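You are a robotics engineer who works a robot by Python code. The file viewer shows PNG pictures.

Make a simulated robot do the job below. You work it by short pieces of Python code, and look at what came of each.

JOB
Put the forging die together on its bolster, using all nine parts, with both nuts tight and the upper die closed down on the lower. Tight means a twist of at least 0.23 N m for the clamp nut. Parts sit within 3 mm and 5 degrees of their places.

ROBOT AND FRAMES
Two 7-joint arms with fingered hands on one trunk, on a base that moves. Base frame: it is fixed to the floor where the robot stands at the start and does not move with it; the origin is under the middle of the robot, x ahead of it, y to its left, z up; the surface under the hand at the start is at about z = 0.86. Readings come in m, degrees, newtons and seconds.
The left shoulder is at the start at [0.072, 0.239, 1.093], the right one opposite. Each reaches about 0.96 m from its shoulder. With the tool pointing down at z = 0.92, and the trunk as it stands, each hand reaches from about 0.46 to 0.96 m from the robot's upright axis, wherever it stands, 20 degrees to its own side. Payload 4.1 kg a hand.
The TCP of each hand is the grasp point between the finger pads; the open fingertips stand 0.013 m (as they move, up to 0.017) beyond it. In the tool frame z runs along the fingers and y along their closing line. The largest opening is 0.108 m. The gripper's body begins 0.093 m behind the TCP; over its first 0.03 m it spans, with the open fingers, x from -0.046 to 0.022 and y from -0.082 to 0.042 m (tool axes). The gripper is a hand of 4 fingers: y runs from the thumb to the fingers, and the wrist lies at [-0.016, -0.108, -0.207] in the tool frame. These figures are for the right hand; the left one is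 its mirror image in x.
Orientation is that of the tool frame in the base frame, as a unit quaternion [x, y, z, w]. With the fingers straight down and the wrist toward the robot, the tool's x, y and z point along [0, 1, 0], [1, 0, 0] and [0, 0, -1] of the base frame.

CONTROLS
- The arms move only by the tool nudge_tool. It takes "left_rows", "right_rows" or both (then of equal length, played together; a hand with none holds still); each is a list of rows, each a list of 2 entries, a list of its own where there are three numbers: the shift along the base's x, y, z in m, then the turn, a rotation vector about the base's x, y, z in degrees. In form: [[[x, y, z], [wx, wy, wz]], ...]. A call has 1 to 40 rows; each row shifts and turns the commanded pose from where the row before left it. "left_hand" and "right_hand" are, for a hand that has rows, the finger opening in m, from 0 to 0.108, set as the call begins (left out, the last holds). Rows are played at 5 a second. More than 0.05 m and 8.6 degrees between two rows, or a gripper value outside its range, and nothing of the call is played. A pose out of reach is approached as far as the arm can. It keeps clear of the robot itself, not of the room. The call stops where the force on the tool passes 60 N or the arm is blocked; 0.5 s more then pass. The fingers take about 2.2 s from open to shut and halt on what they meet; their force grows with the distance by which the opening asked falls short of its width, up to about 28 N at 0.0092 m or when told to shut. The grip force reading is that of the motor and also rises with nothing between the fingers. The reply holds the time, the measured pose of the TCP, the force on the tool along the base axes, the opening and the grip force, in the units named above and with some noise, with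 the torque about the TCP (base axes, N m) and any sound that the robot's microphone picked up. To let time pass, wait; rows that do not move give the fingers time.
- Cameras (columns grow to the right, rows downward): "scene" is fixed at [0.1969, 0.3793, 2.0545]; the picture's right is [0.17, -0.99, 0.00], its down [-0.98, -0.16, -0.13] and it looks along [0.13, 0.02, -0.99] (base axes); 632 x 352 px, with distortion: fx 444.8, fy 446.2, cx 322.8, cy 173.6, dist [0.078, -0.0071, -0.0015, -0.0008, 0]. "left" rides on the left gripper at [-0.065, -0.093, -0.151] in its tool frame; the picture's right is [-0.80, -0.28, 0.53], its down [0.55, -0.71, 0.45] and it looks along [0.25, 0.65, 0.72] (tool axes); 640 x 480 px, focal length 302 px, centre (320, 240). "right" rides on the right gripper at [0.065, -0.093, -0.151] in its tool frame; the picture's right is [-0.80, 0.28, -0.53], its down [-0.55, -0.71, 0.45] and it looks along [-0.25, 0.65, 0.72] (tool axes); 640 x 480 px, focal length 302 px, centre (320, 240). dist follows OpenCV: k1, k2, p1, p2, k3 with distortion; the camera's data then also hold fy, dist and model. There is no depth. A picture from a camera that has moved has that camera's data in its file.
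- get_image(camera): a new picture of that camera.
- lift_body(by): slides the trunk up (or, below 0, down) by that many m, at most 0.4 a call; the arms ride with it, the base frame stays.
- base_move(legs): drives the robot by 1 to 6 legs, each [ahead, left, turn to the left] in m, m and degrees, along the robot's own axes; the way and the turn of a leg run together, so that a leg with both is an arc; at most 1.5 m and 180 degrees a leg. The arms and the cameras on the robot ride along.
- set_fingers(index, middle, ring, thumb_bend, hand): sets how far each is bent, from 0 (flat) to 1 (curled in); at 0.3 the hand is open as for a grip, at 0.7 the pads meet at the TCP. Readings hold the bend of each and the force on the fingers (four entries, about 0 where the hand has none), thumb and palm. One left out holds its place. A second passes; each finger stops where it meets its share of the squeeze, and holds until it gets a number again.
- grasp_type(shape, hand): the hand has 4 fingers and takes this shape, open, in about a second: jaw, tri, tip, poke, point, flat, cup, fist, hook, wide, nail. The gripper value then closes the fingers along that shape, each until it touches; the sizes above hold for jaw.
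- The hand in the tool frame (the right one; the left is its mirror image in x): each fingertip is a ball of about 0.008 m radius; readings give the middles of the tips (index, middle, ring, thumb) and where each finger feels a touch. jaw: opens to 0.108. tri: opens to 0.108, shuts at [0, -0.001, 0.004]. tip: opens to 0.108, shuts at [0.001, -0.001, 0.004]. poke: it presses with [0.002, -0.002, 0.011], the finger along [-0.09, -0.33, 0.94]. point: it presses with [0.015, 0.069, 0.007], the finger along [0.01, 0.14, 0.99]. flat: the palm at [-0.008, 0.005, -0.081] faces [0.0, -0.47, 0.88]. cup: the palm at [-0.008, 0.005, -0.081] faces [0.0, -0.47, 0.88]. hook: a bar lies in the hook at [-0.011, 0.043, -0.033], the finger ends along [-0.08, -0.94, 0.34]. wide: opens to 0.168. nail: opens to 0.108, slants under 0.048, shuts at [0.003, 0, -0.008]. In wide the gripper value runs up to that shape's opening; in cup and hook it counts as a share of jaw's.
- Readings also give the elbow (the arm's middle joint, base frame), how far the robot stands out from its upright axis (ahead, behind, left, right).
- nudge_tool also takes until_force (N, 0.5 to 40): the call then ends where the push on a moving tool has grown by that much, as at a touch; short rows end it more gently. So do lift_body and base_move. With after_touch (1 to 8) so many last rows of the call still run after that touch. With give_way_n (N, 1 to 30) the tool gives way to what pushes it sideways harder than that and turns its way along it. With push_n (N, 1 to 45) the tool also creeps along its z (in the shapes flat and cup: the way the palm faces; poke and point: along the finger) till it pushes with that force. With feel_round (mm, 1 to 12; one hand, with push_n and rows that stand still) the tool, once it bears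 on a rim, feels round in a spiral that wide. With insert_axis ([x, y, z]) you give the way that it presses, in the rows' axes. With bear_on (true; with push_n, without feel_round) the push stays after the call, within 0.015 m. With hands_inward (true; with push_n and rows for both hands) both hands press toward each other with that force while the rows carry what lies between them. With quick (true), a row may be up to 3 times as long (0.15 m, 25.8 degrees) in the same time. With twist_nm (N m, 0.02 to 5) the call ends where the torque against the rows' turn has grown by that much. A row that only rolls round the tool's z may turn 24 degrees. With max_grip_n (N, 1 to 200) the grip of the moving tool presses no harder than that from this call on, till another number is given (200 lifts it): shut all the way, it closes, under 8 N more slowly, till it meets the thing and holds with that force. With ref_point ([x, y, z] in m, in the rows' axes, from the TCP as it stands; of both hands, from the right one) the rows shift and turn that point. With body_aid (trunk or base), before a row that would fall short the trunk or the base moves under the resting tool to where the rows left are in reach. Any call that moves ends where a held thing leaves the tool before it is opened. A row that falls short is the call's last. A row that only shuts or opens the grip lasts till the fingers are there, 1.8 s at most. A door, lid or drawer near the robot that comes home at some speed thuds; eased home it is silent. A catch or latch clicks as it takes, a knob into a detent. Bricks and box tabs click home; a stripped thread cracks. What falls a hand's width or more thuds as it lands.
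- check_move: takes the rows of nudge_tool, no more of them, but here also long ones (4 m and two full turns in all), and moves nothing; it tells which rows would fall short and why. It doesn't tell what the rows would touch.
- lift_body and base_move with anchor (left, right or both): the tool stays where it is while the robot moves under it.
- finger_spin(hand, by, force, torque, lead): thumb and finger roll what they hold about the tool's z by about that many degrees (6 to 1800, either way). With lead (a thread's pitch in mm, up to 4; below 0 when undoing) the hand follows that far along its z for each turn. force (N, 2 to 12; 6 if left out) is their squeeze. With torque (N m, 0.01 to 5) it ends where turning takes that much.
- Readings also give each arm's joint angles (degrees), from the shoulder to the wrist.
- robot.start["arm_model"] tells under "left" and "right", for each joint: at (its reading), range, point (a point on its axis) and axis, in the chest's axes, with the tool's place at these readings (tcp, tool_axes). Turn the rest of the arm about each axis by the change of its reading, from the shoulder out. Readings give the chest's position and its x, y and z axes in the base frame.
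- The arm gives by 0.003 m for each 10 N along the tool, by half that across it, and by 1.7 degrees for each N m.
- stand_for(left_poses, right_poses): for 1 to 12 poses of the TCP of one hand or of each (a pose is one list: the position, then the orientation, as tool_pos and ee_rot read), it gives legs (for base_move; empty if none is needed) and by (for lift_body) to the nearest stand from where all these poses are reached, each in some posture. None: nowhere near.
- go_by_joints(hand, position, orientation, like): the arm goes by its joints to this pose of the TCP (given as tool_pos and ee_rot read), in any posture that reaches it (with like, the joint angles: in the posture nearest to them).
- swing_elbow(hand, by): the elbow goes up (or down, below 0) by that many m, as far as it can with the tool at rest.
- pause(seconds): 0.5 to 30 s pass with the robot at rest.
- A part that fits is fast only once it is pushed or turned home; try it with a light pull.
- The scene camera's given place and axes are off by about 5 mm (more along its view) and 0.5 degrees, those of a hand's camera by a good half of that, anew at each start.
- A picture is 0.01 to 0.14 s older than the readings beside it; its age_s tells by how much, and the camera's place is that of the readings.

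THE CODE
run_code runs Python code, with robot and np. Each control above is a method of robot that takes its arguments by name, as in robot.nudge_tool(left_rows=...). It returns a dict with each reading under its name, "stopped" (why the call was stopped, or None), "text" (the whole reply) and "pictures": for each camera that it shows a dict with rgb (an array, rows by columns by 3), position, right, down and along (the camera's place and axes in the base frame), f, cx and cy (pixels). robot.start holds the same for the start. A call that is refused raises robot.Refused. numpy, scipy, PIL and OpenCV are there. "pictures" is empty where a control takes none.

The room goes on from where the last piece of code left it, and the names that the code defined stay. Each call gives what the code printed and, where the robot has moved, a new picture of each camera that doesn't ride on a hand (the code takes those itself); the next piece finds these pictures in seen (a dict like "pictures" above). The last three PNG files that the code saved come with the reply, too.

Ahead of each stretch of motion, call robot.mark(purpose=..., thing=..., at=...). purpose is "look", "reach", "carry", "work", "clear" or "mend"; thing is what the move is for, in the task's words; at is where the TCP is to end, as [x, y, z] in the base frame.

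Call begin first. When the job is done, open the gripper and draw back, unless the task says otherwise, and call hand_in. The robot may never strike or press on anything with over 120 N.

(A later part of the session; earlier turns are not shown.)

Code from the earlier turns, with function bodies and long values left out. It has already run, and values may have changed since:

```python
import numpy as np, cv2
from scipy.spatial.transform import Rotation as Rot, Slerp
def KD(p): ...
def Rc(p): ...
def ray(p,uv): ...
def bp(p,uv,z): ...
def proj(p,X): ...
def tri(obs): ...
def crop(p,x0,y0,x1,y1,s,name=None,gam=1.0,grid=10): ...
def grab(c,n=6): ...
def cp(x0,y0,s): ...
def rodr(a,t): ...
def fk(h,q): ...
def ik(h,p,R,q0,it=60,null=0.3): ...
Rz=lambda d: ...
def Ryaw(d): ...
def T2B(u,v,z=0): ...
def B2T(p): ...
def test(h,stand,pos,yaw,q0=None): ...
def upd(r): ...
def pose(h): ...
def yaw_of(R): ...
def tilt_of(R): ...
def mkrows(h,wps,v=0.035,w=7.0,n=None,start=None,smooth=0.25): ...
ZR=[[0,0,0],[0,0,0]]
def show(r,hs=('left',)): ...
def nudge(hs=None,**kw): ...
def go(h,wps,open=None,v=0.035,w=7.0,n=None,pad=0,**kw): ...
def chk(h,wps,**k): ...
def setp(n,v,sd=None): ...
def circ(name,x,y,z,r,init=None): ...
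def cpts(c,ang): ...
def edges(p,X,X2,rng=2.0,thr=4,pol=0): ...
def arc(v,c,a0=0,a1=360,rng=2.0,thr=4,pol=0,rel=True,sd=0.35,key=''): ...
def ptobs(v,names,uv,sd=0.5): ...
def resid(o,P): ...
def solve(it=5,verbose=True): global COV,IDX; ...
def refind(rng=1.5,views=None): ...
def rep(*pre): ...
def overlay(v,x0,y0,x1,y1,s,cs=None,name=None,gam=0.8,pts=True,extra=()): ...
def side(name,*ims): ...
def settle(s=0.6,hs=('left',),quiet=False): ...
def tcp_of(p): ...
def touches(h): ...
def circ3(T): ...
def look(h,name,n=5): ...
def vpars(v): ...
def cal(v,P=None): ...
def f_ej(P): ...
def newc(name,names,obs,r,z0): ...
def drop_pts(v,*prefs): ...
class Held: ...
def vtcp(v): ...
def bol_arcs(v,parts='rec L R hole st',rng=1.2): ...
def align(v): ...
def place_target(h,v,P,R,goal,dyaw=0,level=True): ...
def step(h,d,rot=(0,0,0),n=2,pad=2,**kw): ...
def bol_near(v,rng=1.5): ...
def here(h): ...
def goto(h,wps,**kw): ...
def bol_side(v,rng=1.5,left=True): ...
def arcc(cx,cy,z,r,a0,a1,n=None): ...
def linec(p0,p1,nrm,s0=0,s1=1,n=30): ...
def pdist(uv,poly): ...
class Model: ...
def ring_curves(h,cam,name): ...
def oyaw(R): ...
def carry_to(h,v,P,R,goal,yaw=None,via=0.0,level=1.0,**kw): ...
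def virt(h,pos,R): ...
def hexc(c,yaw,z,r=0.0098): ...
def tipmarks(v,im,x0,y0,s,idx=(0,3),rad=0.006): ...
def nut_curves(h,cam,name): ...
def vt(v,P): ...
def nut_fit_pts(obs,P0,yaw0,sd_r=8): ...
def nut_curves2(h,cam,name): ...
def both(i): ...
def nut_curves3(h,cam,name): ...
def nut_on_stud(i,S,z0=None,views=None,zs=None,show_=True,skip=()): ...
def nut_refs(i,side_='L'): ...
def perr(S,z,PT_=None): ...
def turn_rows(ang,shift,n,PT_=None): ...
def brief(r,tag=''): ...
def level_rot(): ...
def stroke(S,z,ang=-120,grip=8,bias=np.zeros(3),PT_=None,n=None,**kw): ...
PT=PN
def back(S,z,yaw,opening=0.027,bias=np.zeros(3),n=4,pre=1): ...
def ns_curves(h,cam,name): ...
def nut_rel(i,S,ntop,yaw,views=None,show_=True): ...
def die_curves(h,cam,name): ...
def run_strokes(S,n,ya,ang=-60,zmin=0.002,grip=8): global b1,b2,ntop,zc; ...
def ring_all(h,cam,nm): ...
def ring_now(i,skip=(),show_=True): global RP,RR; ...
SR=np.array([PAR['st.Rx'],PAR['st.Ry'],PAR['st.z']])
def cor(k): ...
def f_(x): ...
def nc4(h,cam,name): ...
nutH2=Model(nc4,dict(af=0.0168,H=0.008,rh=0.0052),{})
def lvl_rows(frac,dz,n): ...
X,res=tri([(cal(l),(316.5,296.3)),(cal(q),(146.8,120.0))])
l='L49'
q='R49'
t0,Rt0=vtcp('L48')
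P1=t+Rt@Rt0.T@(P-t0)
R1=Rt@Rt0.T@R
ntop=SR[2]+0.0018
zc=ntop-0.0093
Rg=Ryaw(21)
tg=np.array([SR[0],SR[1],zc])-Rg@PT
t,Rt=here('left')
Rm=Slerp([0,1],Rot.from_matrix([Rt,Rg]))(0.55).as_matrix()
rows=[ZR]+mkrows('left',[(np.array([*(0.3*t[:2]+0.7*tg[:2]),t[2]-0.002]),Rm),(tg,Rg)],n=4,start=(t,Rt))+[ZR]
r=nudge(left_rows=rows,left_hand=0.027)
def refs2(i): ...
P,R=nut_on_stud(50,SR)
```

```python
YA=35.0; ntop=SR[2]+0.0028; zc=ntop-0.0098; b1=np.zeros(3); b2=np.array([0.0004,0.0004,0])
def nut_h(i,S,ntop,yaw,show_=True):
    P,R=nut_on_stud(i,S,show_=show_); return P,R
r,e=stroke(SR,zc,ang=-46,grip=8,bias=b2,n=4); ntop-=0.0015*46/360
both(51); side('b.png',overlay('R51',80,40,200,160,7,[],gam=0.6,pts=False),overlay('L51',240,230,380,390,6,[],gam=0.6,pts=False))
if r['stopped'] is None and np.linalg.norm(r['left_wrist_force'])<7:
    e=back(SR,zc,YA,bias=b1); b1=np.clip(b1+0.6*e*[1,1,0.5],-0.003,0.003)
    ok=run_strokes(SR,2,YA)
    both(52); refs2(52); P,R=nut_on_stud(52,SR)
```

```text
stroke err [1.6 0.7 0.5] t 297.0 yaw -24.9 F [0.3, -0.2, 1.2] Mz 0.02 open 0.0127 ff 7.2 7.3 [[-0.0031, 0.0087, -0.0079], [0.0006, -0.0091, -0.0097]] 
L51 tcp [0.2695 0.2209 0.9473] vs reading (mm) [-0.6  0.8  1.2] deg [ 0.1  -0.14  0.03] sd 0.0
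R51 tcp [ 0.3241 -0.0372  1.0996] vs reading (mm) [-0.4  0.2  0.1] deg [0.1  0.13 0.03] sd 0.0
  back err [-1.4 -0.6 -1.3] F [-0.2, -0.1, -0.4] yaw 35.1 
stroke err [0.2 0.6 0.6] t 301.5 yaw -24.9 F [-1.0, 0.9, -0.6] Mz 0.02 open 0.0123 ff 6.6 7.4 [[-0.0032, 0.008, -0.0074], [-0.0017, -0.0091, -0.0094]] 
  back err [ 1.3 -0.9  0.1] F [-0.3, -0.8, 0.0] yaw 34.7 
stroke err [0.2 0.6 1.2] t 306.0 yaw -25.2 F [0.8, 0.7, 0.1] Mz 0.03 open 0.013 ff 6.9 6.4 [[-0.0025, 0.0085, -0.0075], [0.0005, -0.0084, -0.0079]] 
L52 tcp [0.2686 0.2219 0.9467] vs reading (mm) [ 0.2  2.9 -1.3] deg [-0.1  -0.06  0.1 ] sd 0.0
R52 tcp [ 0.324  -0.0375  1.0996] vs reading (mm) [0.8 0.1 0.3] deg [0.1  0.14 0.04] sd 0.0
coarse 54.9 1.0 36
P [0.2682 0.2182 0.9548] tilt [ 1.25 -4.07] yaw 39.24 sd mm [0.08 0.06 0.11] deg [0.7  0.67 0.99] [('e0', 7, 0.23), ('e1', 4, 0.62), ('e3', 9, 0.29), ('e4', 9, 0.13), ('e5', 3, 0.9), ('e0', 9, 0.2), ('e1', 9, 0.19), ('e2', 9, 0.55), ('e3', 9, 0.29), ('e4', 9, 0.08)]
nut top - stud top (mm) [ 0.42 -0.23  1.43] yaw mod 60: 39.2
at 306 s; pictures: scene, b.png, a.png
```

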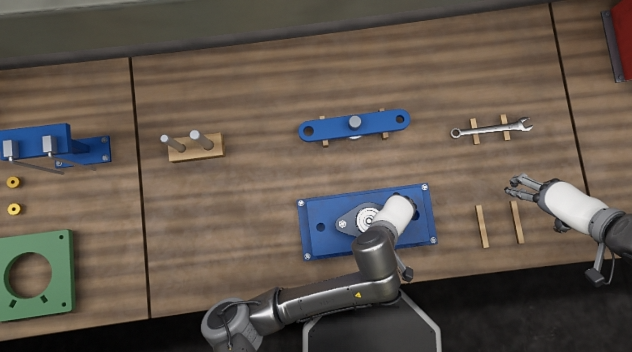

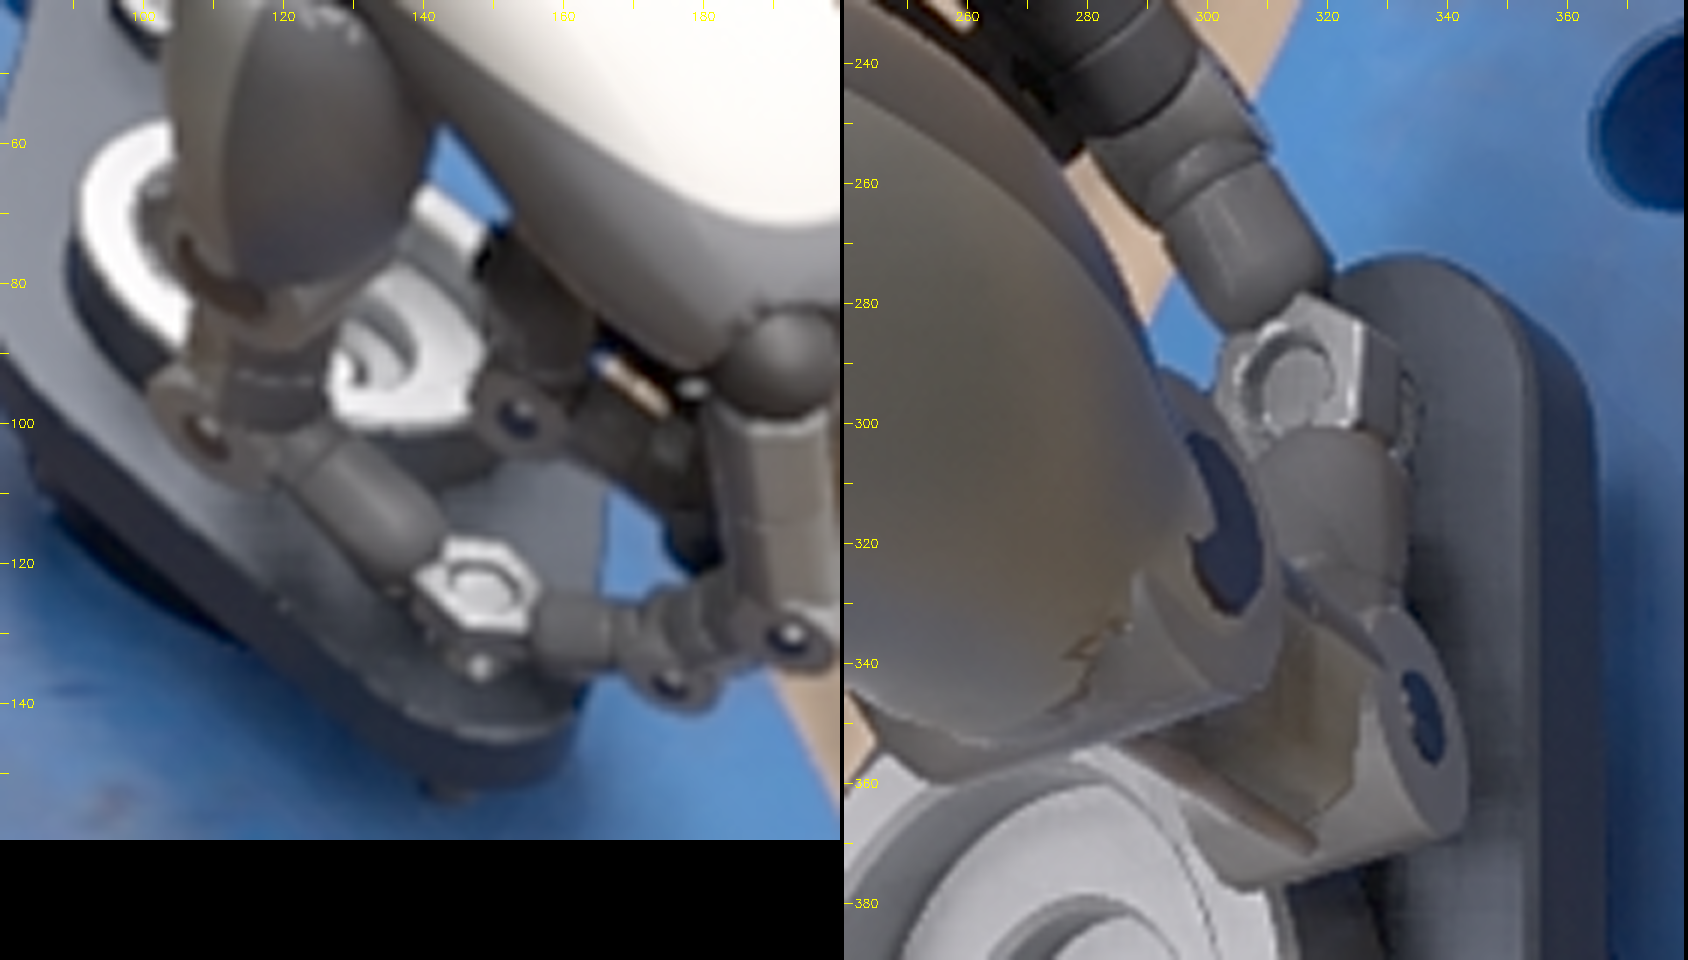

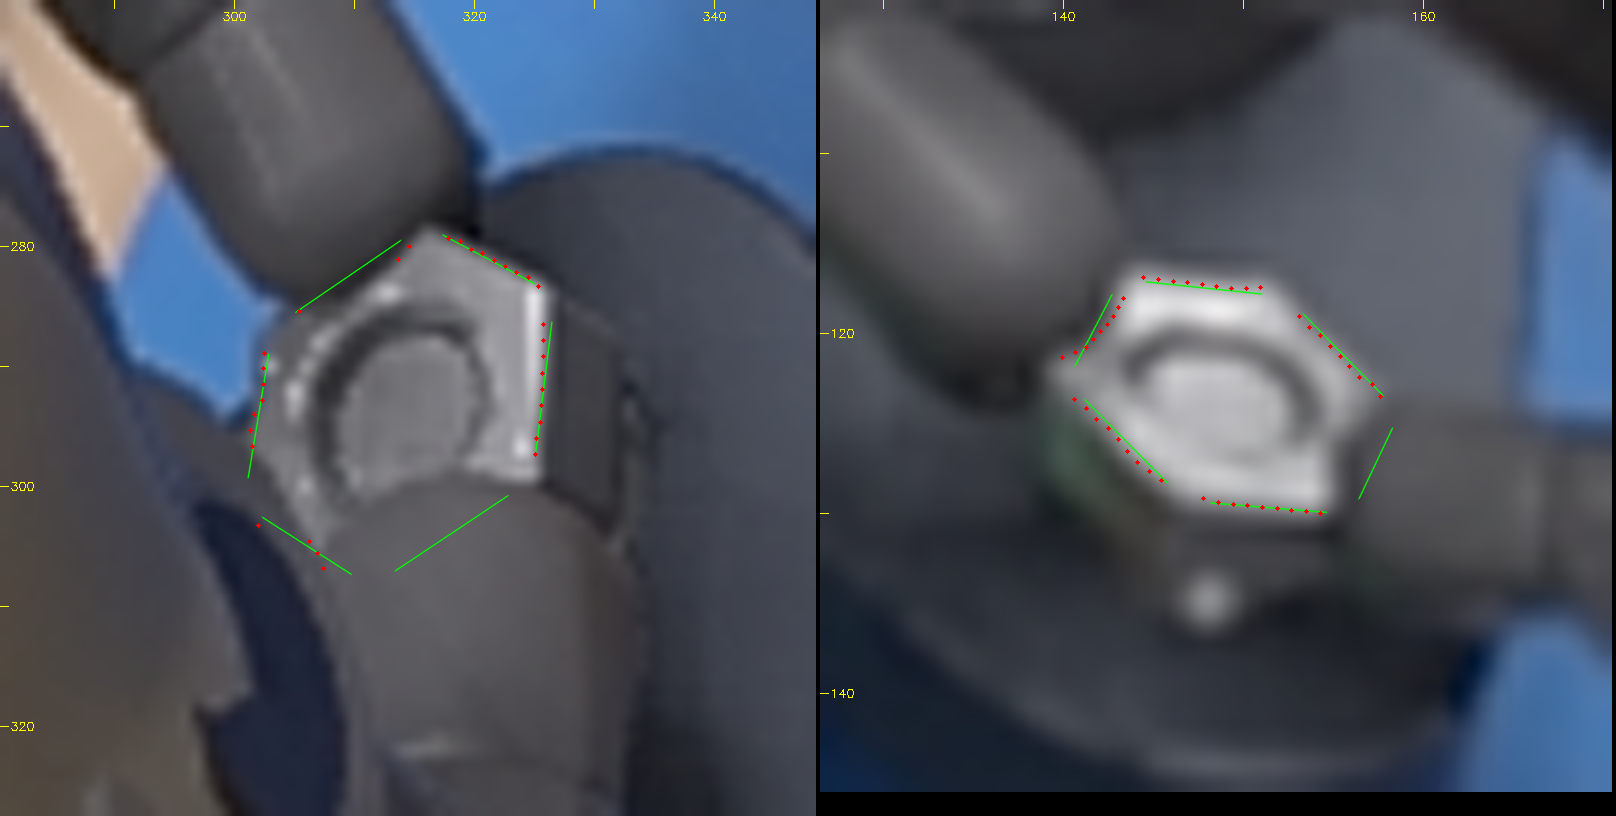

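```python
ntop=float(P[2]); zc=0.9452
e=back(SR,zc,17,opening=0.026,bias=np.zeros(3),n=5)
def loop_rows(S,z,ncyc,A=0.009,B=0.012,npc=12,dz=0.0,ex=0.55):
    t,R=here('left'); yw=yaw_of(R); M=Rz(yw); c0=t+R@PT
    th=np.radians(135)+2*np.pi*np.arange(0,int(round(ncyc*npc))+1)/npc
    sg=lambda x:np.sign(x)*np.abs(x)**ex
    pts=np.array([np.array([S[0],S[1],z])+M@np.array([A*sg(np.cos(a)),B*np.sign(np.sin(a))*abs(np.sin(a))**0.85,0]) for a in th[:-1]])
    pts[:,2]+=np.linspace(0,dz,len(pts))
    pts=np.vstack([c0,0.5*(c0+pts[0])+M@[0.003,0.002,0],pts,np.array([S[0],S[1],z+dz])+M@[0,0.006,0],np.array([S[0],S[1],z+dz])])
    return [[(pts[i+1]-pts[i]).tolist(),[0,0,0]] for i in range(len(pts)-1)]
both(53); refs2(53); P,R=nut_on_stud(53,SR,show_=False)
rows=loop_rows(SR,zc,2,dz=-0.001); print(len(rows))
r=nudge(left_rows=rows); print((perr(SR,zc-0.001)*1e3).round(1))
both(54); refs2(54); P,R=nut_on_stud(54,SR)
```

```text
back err [-1.  -0.9 -0.2] F [0.4, 0.2, 0.0] yaw 17.0 
L53 tcp [0.2654 0.2191 0.9443] vs reading (mm) [-1.5  0.5 -1.2] deg [0.05 0.11 0.14] sd 0.0
R53 tcp [ 0.324  -0.0369  1.0999] vs reading (mm) [0.7 0.2 0.3] deg [ 0.14 -0.02  0.06] sd 0.0
coarse 69.9 1.8 39
P [0.2679 0.2181 0.9558] tilt [-1.76 -3.41] yaw 41.07 sd mm [0.08 0.12 0.17] deg [0.52 0.59 0.74] [('e0', 9, 0.11), ('e1', 8, 0.33), ('e2', 9, 0.33), ('e3', 9, 0.29), ('e4', 9, 0.13), ('e5', 9, 0.44), ('e0', 9, 0.28), ('e1', 9, 0.11), ('e2', 9, 0.23), ('e3', 9, 0.36), ('e4', 9, 0.44), ('e5', 9, 0.07)]
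nut top - stud top (mm) [ 0.09 -0.42  2.48] yaw mod 60: 41.1
27
t 314.4 stopped: None
left pos [0.2696, 0.2182, 0.9436] yaw 16.99 tilt [ 0.12 -0.23] F [-1.3, -0.1, -0.9] M [0.01, 0.0, 0.01] open 0.0251 grip 0.0
   ff [0.1, 0.0, 0.0, 0.0, 0.1, 0.0] tips [[-0.0014, 0.0214, -0.0066], [0.0094, -0.0037, -0.0505], [0.027, -0.0065, -0.0597], [-0.0005, -0.0214, -0.0093]] 
   q [21.7, 10.4, -57.4, 109.8, -11.5, -98.4, 68.7] elbow [-0.0503, 0.4379, 1.0301]
  | left joints allow a turn about the tool's z of: [280.0, -30.0]
[ 1.7 -0.7 -0.5]
L54 tcp [0.2682 0.22   0.9438] vs reading (mm) [-1.4  1.8  0.2] deg [ 0.09 -0.05  0.04] sd 0.0
R54 tcp [ 0.324  -0.0374  1.0997] vs reading (mm) [0.7 0.2 0.3] deg [0.09 0.13 0.05] sd 0.0
coarse 64.4 1.8 15
P [0.2676 0.2176 0.9561] tilt [-1.41 -2.98] yaw 14.09 sd mm [0.08 0.15 0.18] deg [0.48 0.54 0.82] [('e0', 9, 0.25), ('e1', 8, 0.18), ('e2', 6, 0.92), ('e3', 9, 0.17), ('e4', 9, 0.14), ('e5', 5, 0.39), ('e0', 9, 0.16), ('e1', 9, 0.22), ('e2', 9, 0.19), ('e3', 9, 0.37), ('e4', 9, 0.35), ('e5', 9, 0.24)]
nut top - stud top (mm) [-0.2  -0.91  2.79] yaw mod 60: 14.1
at 314 s; pictures: scene, a.png
```

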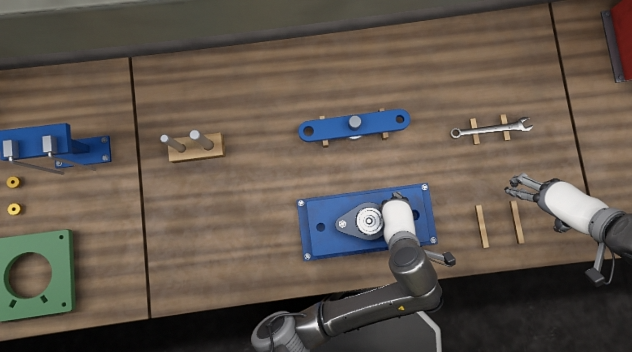

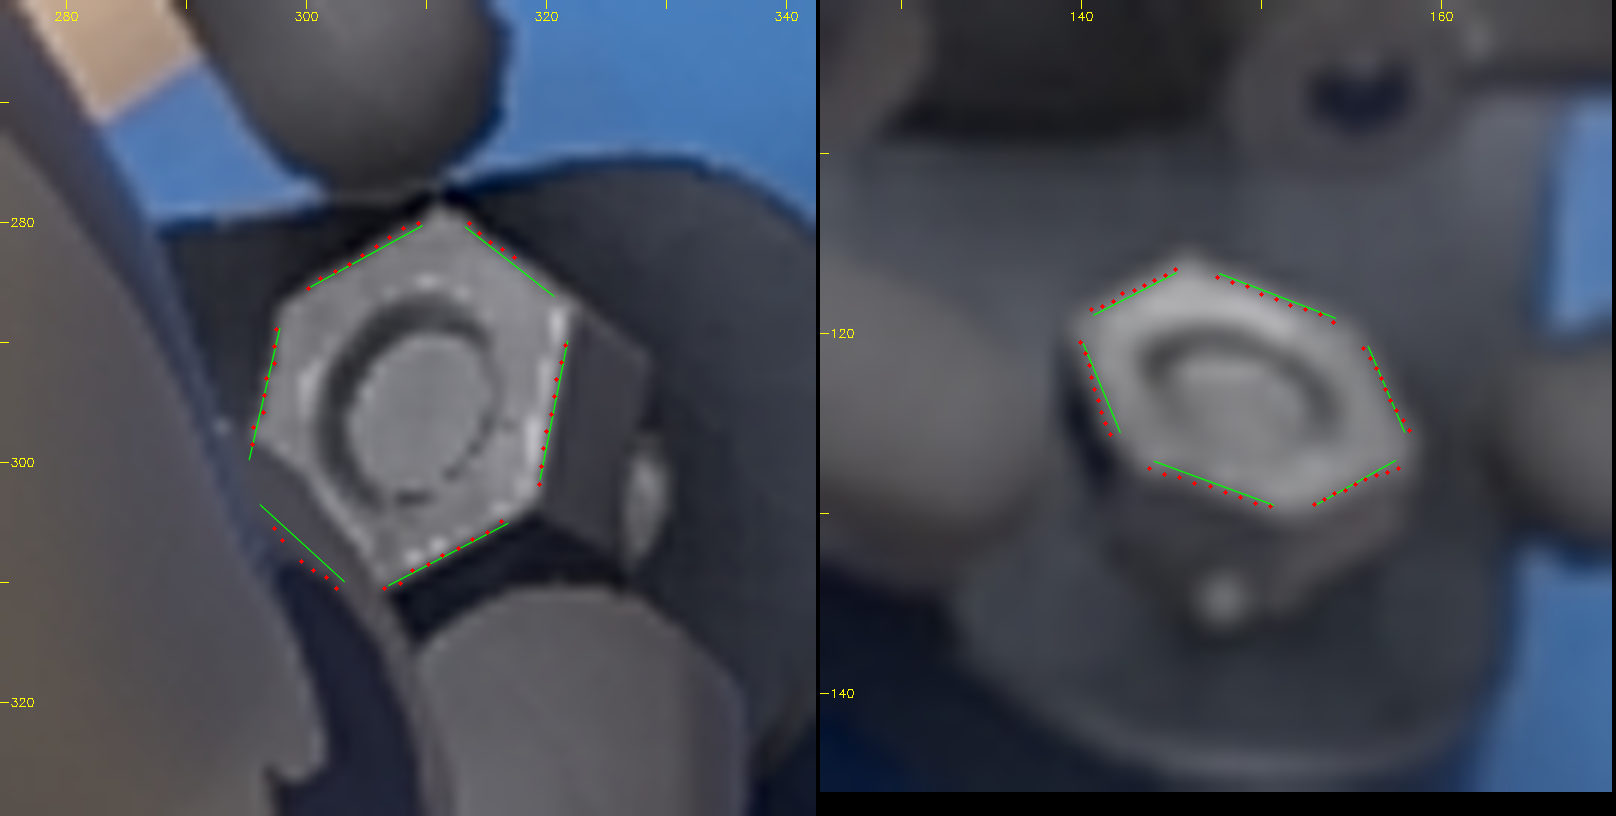

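```python
def ns_curves_far(h,cam,name):
    a=np.degrees(np.arctan2(cam[1],cam[0]))
    return [c for c in nut_curves3(h,cam,name)]+[('st',arcc(0,0,h['dz'],h['rs'],a+120,a+240,16),-1)]
def nut_rel2(v,S,h0,yaw,skip=(),draw=False):
    M=Model(ns_curves_far,dict(af=0.0169,H=0.008,rh=0.0053,dz=-h0,rs=0.0041),dict(af=0.0002,dz=0.002,rs=0.00003))
    P,R=M.fit([v],S+[0,0,h0],Rz(yaw),sd_p=(0.001,0.001,0.001),sd_r=(0.1,0.1,5),rngs=(1.6,1.0,0.8),fit_shape=True,quiet=True,skip=skip)
    print(v,'yaw %.1f'%(oyaw(R)%60),'top %.2f'%(-M.shape['dz']*1e3))
    u=proj(cal(v),S).astype(int); w=22 if v[0]=='L' else 14
    return M.draw(v,u[0]-w,max(0,u[1]-w),u[0]+w,u[1]+w,12 if v[0]=='L' else 18)
side('a.png',*[nut_rel2(v,SR,0.0024,y) for v,y in [('L50',21.3),('L53',41),('L54',14)]])
side('b.png',*[nut_rel2(v,SR,0.0024,y) for v,y in [('R50',21.3),('R53',41),('R54',14)]])
```

```text
{'af': np.float64(17.01), 'H': 8.0, 'rh': 5.3, 'dz': np.float64(-2.28), 'rs': np.float64(4.1)}
L50 yaw 21.5 top 2.28
{'af': np.float64(17.06), 'H': 8.0, 'rh': 5.3, 'dz': np.float64(-1.61), 'rs': np.float64(4.1)}
L53 yaw 41.1 top 1.61
{'af': np.float64(17.14), 'H': 8.0, 'rh': 5.3, 'dz': np.float64(-1.57), 'rs': np.float64(4.1)}
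L54 yaw 14.5 top 1.57
{'af': np.float64(17.21), 'H': 8.0, 'rh': 5.3, 'dz': np.float64(-1.99), 'rs': np.float64(4.1)}
R50 yaw 20.5 top 1.99
{'af': np.float64(17.06), 'H': 8.0, 'rh': 5.3, 'dz': np.float64(-1.52), 'rs': np.float64(4.1)}
R53 yaw 42.2 top 1.52
{'af': np.float64(17.16), 'H': 8.0, 'rh': 5.3, 'dz': np.float64(-1.57), 'rs': np.float64(4.1)}
R54 yaw 13.3 top 1.57
at 314 s; pictures: a.png, b.png
```

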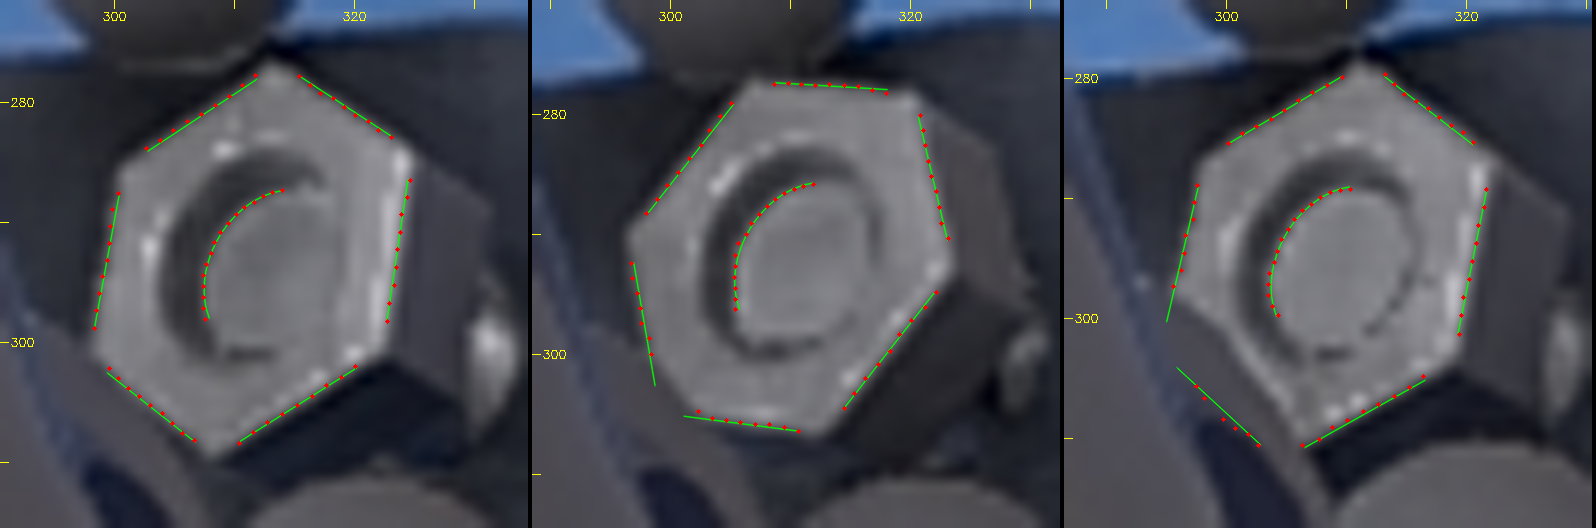

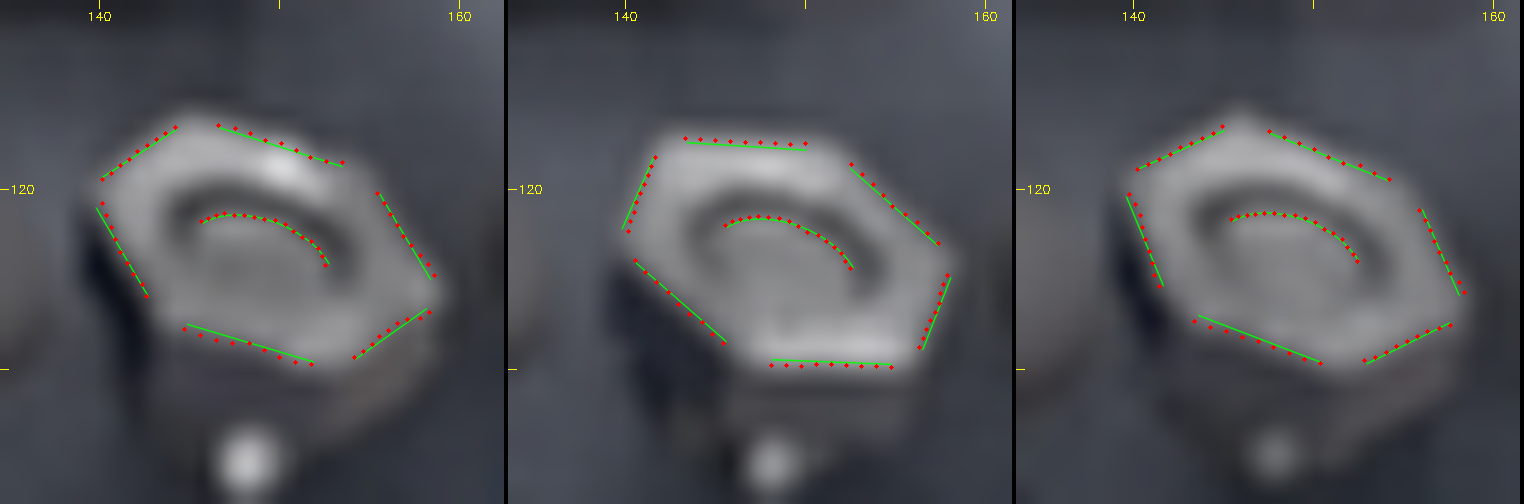

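```python
def loop_rows(S,z,ncyc,A=0.0122,B=0.017,dz=0.0,ns=5):
    t,R=here('left'); M=Rz(yaw_of(R)); c0=t+R@PT; O=np.array([S[0],S[1],z])
    bs=np.linspace(B-0.002,-B+0.002,ns+1)
    half=[(-A*(0.85 if k in(0,ns) else 1),b) for k,b in enumerate(bs)]+[(0,-B)]
    cyc=half+[(-a,-b) for a,b in half]
    ab=[(0,B*0.6)]+cyc*ncyc; ab=ab[:-1]+[(0.002,B*0.75),(0,0.005),(0,0)]
    pts=np.array([O+M@np.array([a,b,0]) for a,b in ab]); pts[:,2]+=np.linspace(0,dz,len(pts)); pts=np.vstack([c0,pts])
    return [[(pts[i+1]-pts[i]).tolist(),[0,0,0]] for i in range(len(pts)-1)]
zc=0.9448
rows=loop_rows(SR,zc,1,dz=-0.0005); print(len(rows))
r=nudge(left_rows=rows); print((perr(SR,zc-0.0005)*1e3).round(1))
both(55); refs2(55); P,R=nut_on_stud(55,SR,show_=False)
side('a.png',*[nut_rel2(v,SR,P[2]-SR[2]-0.001,oyaw(R)) for v in ['L55','R55']])
```

```text
17
t 318.1 stopped: None
left pos [0.2664, 0.2197, 0.9447] yaw 16.99 tilt [ 0.09 -0.07] F [-0.4, -0.3, 0.7] M [-0.02, -0.02, -0.03] open 0.0257 grip 0.0
   ff [0.1, 0.1, 0.0, 0.0, 0.0, 0.0] tips [[-0.0003, 0.0202, -0.0075], [0.0094, -0.0037, -0.0505], [0.027, -0.0065, -0.0597], [-0.0005, -0.0214, -0.0093]] 
   q [21.5, 10.7, -57.5, 110.5, -11.5, -98.8, 68.7] elbow [-0.0528, 0.4394, 1.0339]
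  | left joints allow a turn about the tool's z of: [280.0, -30.0]
[-1.   0.1  0.7]
L55 tcp [0.2661 0.2201 0.9453] vs reading (mm) [-0.3  0.4  0.6] deg [-0.02  0.    0.01] sd 0.0
R55 tcp [ 0.3245 -0.0375  1.0995] vs reading (mm) [0.8 0.2 0.3] deg [0.1  0.15 0.04] sd 0.0
coarse 70.2 1.0 57
P [0.268  0.218  0.9549] tilt [-1.73 -3.88] yaw 56.26 sd mm [0.07 0.12 0.16] deg [0.48 0.57 0.71] [('e0', 9, 0.13), ('e1', 9, 0.24), ('e2', 9, 0.22), ('e3', 9, 0.19), ('e4', 8, 0.26), ('e5', 9, 0.39), ('e0', 9, 0.13), ('e1', 9, 0.17), ('e2', 9, 0.12), ('e3', 9, 0.19), ('e4', 9, 0.29), ('e5', 9, 0.08)]
nut top - stud top (mm) [ 0.16 -0.47  1.56] yaw mod 60: 56.3
{'af': np.float64(17.13), 'H': 8.0, 'rh': 5.3, 'dz': np.float64(-0.99), 'rs': np.float64(4.1)}
L55 yaw 55.9 top 0.99
{'af': np.float64(17.11), 'H': 8.0, 'rh': 5.3, 'dz': np.float64(-1.21), 'rs': np.float64(4.1)}
R55 yaw 55.0 top 1.21
at 318 s; pictures: scene, a.png
```

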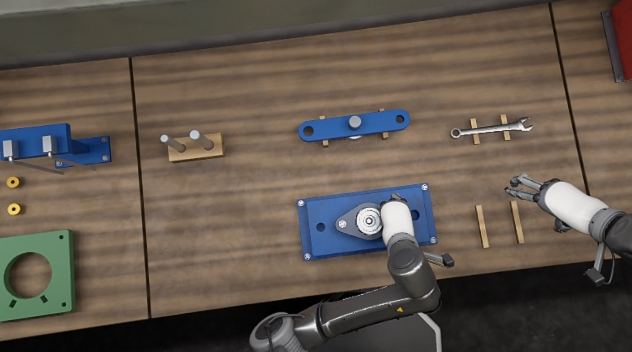

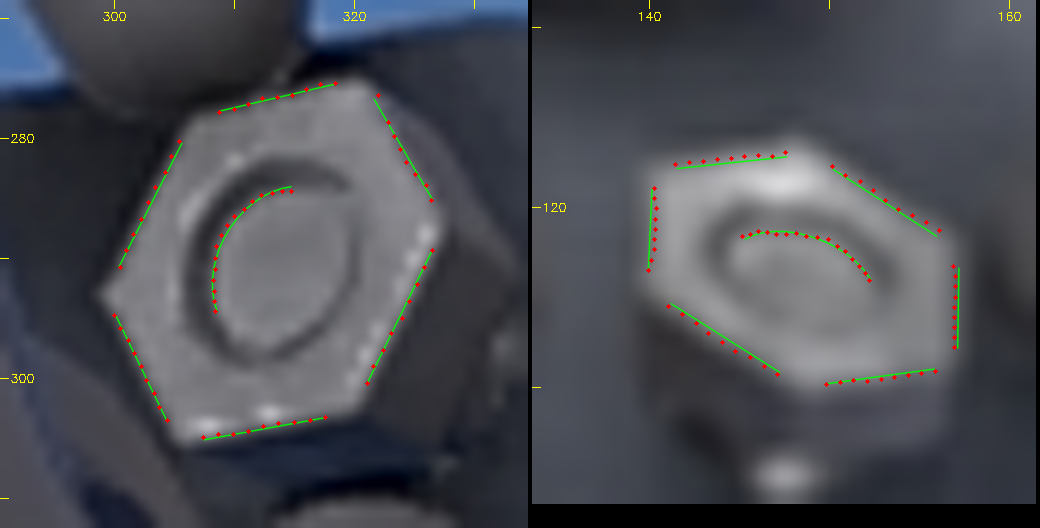

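```python
def loop_rows(S,z0,z1,ncyc,A=0.0127,B=0.017,ns=4,lead=False,centre=False):
    t,R=here('left'); M=Rz(yaw_of(R)); c0=t+R@PT; O=np.array([S[0],S[1],z0])
    bs=np.linspace(B-0.003,-B+0.003,ns+1)
    half=[(-A*(0.87 if k in(0,ns) else 1),b) for k,b in enumerate(bs)]+[(0,-B)]
    ab=([(0,B*0.65)] if lead else [])+(half+[(-a,-b) for a,b in half])*ncyc
    if centre: ab=ab[:-1]+[(0.002,B*0.75),(0,0.005),(0,0)]
    pts=np.array([O+M@np.array([a,b,0]) for a,b in ab]); pts[:,2]+=np.linspace(0,z1-z0,len(pts)); pts=np.vstack([c0,pts])
    return [[(pts[i+1]-pts[i]).tolist(),[0,0,0]] for i in range(len(pts)-1)]
rows=loop_rows(SR,0.9448,0.9438,3,lead=True); print(len(rows))
r=nudge(left_rows=rows,until_force=None) if False else nudge(left_rows=rows)
print((perr(SR,0.9438)*1e3).round(1))
both(56); refs2(56); P,R=nut_on_stud(56,SR,show_=False)
nut_rel(56,SR,P[2]-0.0005,oyaw(R))
```

```text
37
t 326.0 stopped: None
left pos [0.2635, 0.2348, 0.9471] yaw 16.99 tilt [ 0.18 -0.14] F [0.1, 0.6, -0.2] M [-0.03, -0.01, 0.01] open 0.026 grip 0.0
   ff [0.0, 0.0, 0.0, 0.0, 0.0, 0.0] tips [[-0.0016, 0.0211, -0.0074], [0.0094, -0.0037, -0.0505], [0.027, -0.0065, -0.0597], [0.0006, -0.0205, -0.0086]] 
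   q [20.6, 12.5, -56.6, 112.3, -11.1, -98.3, 67.9] elbow [-0.0581, 0.4533, 1.0299]
  | left joints allow a turn about the tool's z of: [290.0, -40.0]
[-5.1 15.4  2.7]
L56 tcp [0.2604 0.2356 0.9457] vs reading (mm) [-3.1  0.8 -1.4] deg [0.08 0.04 0.09] sd 0.0
R56 tcp [ 0.3237 -0.0373  1.1   ] vs reading (mm) [0.8 0.2 0.3] deg [0.1  0.11 0.04] sd 0.0
coarse 71.6 -0.6 45
P [0.2678 0.218  0.9537] tilt [-1.71 -4.  ] yaw 46.26 sd mm [0.08 0.09 0.15] deg [0.57 0.58 0.69] [('e0', 9, 0.1), ('e1', 9, 0.17), ('e2', 9, 0.26), ('e3', 9, 0.31), ('e4', 9, 0.12), ('e5', 9, 0.32), ('e0', 9, 0.09), ('e1', 9, 0.1), ('e2', 9, 0.33), ('e3', 9, 0.44), ('e4', 9, 0.69), ('e5', 9, 0.22)]
nut top - stud top (mm) [-0.06 -0.47  0.34] yaw mod 60: 46.3
{'af': np.float64(17.0), 'H': 8.0, 'rh': 5.3, 'dz': np.float64(0.93), 'rs': np.float64(4.11)}
L56 yaw 46.0
{'af': np.float64(17.52), 'H': 8.0, 'rh': 5.3, 'dz': np.float64(1.52), 'rs': np.float64(4.02)}
R56 yaw 45.7
at 326 s; pictures: scene, a.png
```

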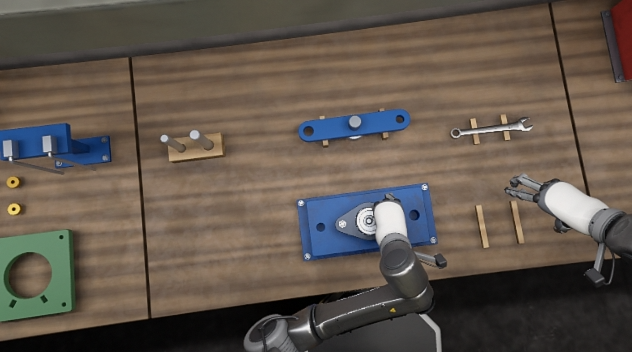

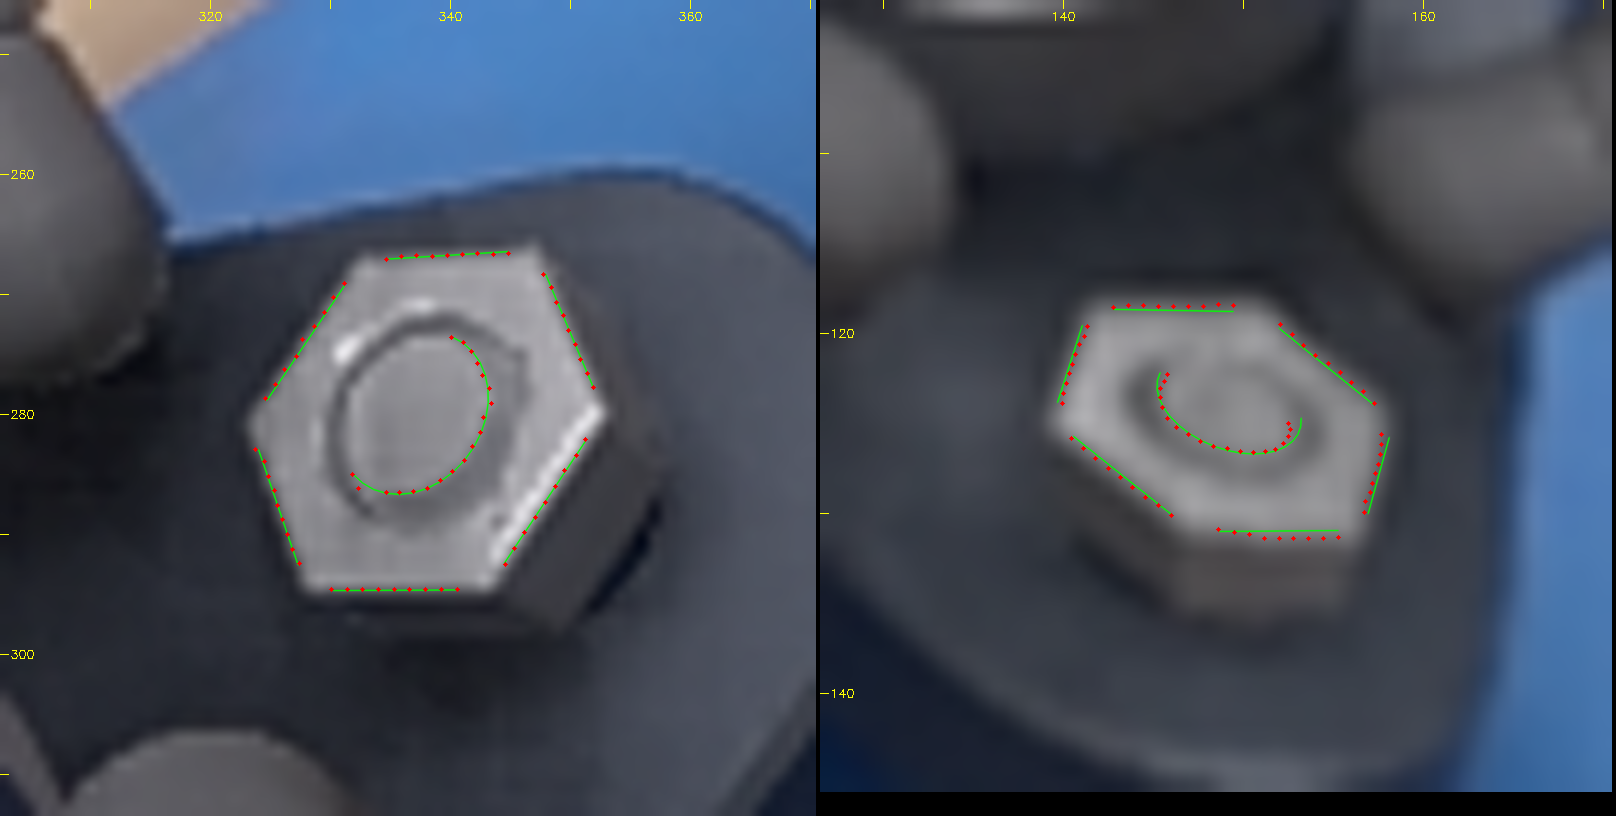

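```python
rows=loop_rows(SR,0.9450,0.9445,3); print(len(rows))
r=nudge(left_rows=rows)
print((perr(SR,0.9438)*1e3).round(1))
both(57); refs2(57); P,R=nut_on_stud(57,SR,show_=False)
nut_rel(57,SR,P[2]-0.001,oyaw(R))
```

```text
36
t 333.7 stopped: None
left pos [0.2629, 0.2367, 0.9457] yaw 16.99 tilt [ 0.18 -0.14] F [0.5, 0.3, 0.5] M [0.02, -0.04, 0.01] open 0.0258 grip 0.0
   ff [0.1, 0.1, 0.0, 0.0, 0.1, 0.0] tips [[-0.0018, 0.0212, -0.0072], [0.0094, -0.0037, -0.0505], [0.027, -0.0065, -0.0597], [0.0006, -0.0205, -0.0086]] 
   q [20.4, 12.7, -56.5, 112.5, -11.1, -98.2, 67.8] elbow [-0.0599, 0.4562, 1.0265]
  | left joints allow a turn about the tool's z of: [290.0, -40.0]
[-5.5 16.9  1.4]
L57 tcp [0.2603 0.2366 0.9445] vs reading (mm) [-2.6 -0.1 -1.2] deg [ 0.01  0.02 -0.02] sd 0.0
R57 tcp [ 0.3237 -0.0371  1.1001] vs reading (mm) [0.8 0.3 0.4] deg [0.09 0.11 0.04] sd 0.0
coarse 73.6 -2.2 51
P [0.2678 0.218  0.9522] tilt [-1.14 -3.71] yaw 50.25 sd mm [0.08 0.09 0.15] deg [0.56 0.55 0.68] [('e0', 9, 0.09), ('e1', 9, 0.2), ('e2', 9, 0.15), ('e3', 9, 0.3), ('e4', 9, 0.09), ('e5', 9, 0.31), ('e0', 9, 0.14), ('e1', 9, 0.11), ('e2', 9, 0.54), ('e3', 9, 0.56), ('e4', 9, 0.43), ('e5', 9, 0.1)]
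nut top - stud top (mm) [-0.05 -0.47 -1.15] yaw mod 60: 50.2
{'af': np.float64(16.97), 'H': 8.0, 'rh': 5.3, 'dz': np.float64(2.41), 'rs': np.float64(4.05)}
L57 yaw 49.7
{'af': np.float64(17.56), 'H': 8.0, 'rh': 5.3, 'dz': np.float64(2.54), 'rs': np.float64(3.99)}
R57 yaw 50.9
at 334 s; pictures: scene, a.png
```

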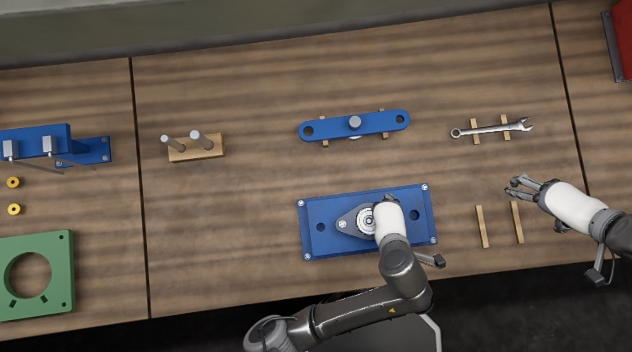

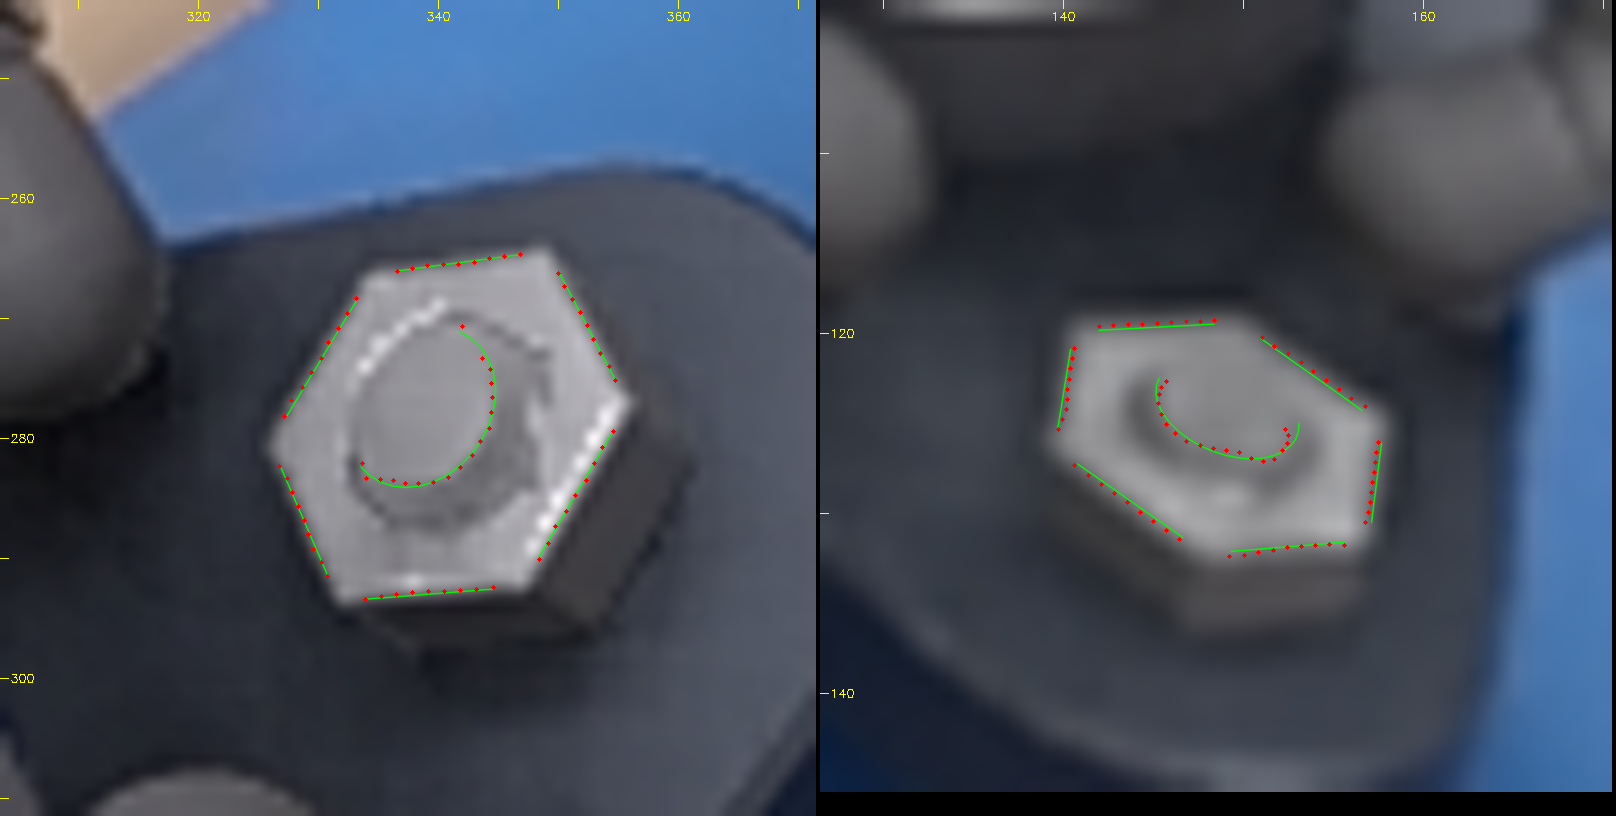

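```python
rows=loop_rows(SR,0.9445,0.9443,3); print(len(rows))
r=nudge(left_rows=rows)
print((perr(SR,0.9438)*1e3).round(1))
both(58); refs2(58); P,R=nut_on_stud(58,SR,show_=False)
nut_rel(58,SR,P[2]-0.0012,oyaw(R))
```

```text
36
t 341.3 stopped: None
left pos [0.2634, 0.2361, 0.9448] yaw 16.99 tilt [ 0.18 -0.14] F [0.3, -0.4, 0.6] M [0.01, -0.04, 0.0] open 0.0249 grip 0.2
   ff [0.0, 0.0, 0.1, 0.0, 0.0, 0.1] tips [[-0.0018, 0.0212, -0.0072], [0.0094, -0.0037, -0.0505], [0.027, -0.0065, -0.0597], [0.0006, -0.0205, -0.0086]] 
   q [20.2, 12.3, -56.2, 111.9, -11.4, -97.8, 67.4] elbow [-0.0617, 0.4529, 1.0297]
  | left joints allow a turn about the tool's z of: [290.0, -40.0]
[-4.3 16.3  0.5]
L58 tcp [0.2624 0.2361 0.9437] vs reading (mm) [-1.  -0.  -1.1] deg [ 0.03 -0.05  0.05] sd 0.0
R58 tcp [ 0.3236 -0.0373  1.1001] vs reading (mm) [0.8 0.2 0.3] deg [0.1  0.1  0.04] sd 0.0
coarse 74.9 -3.4 57
P [0.2677 0.2179 0.9507] tilt [-0.63 -3.78] yaw 56.05 sd mm [0.07 0.09 0.15] deg [0.54 0.54 0.66] [('e0', 9, 0.16), ('e1', 9, 0.16), ('e2', 9, 0.14), ('e3', 9, 0.22), ('e4', 9, 0.1), ('e5', 9, 0.24), ('e0', 9, 0.08), ('e1', 9, 0.16), ('e2', 9, 0.4), ('e3', 9, 0.45), ('e4', 9, 0.34), ('e5', 9, 0.1)]
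nut top - stud top (mm) [-0.08 -0.62 -2.67] yaw mod 60: 56.0
{'af': np.float64(16.93), 'H': 8.0, 'rh': 5.3, 'dz': np.float64(3.67), 'rs': np.float64(3.99)}
L58 yaw 55.4
{'af': np.float64(17.45), 'H': 8.0, 'rh': 5.3, 'dz': np.float64(4.1), 'rs': np.float64(3.94)}
R58 yaw 56.1
at 341 s; pictures: scene, a.png
```

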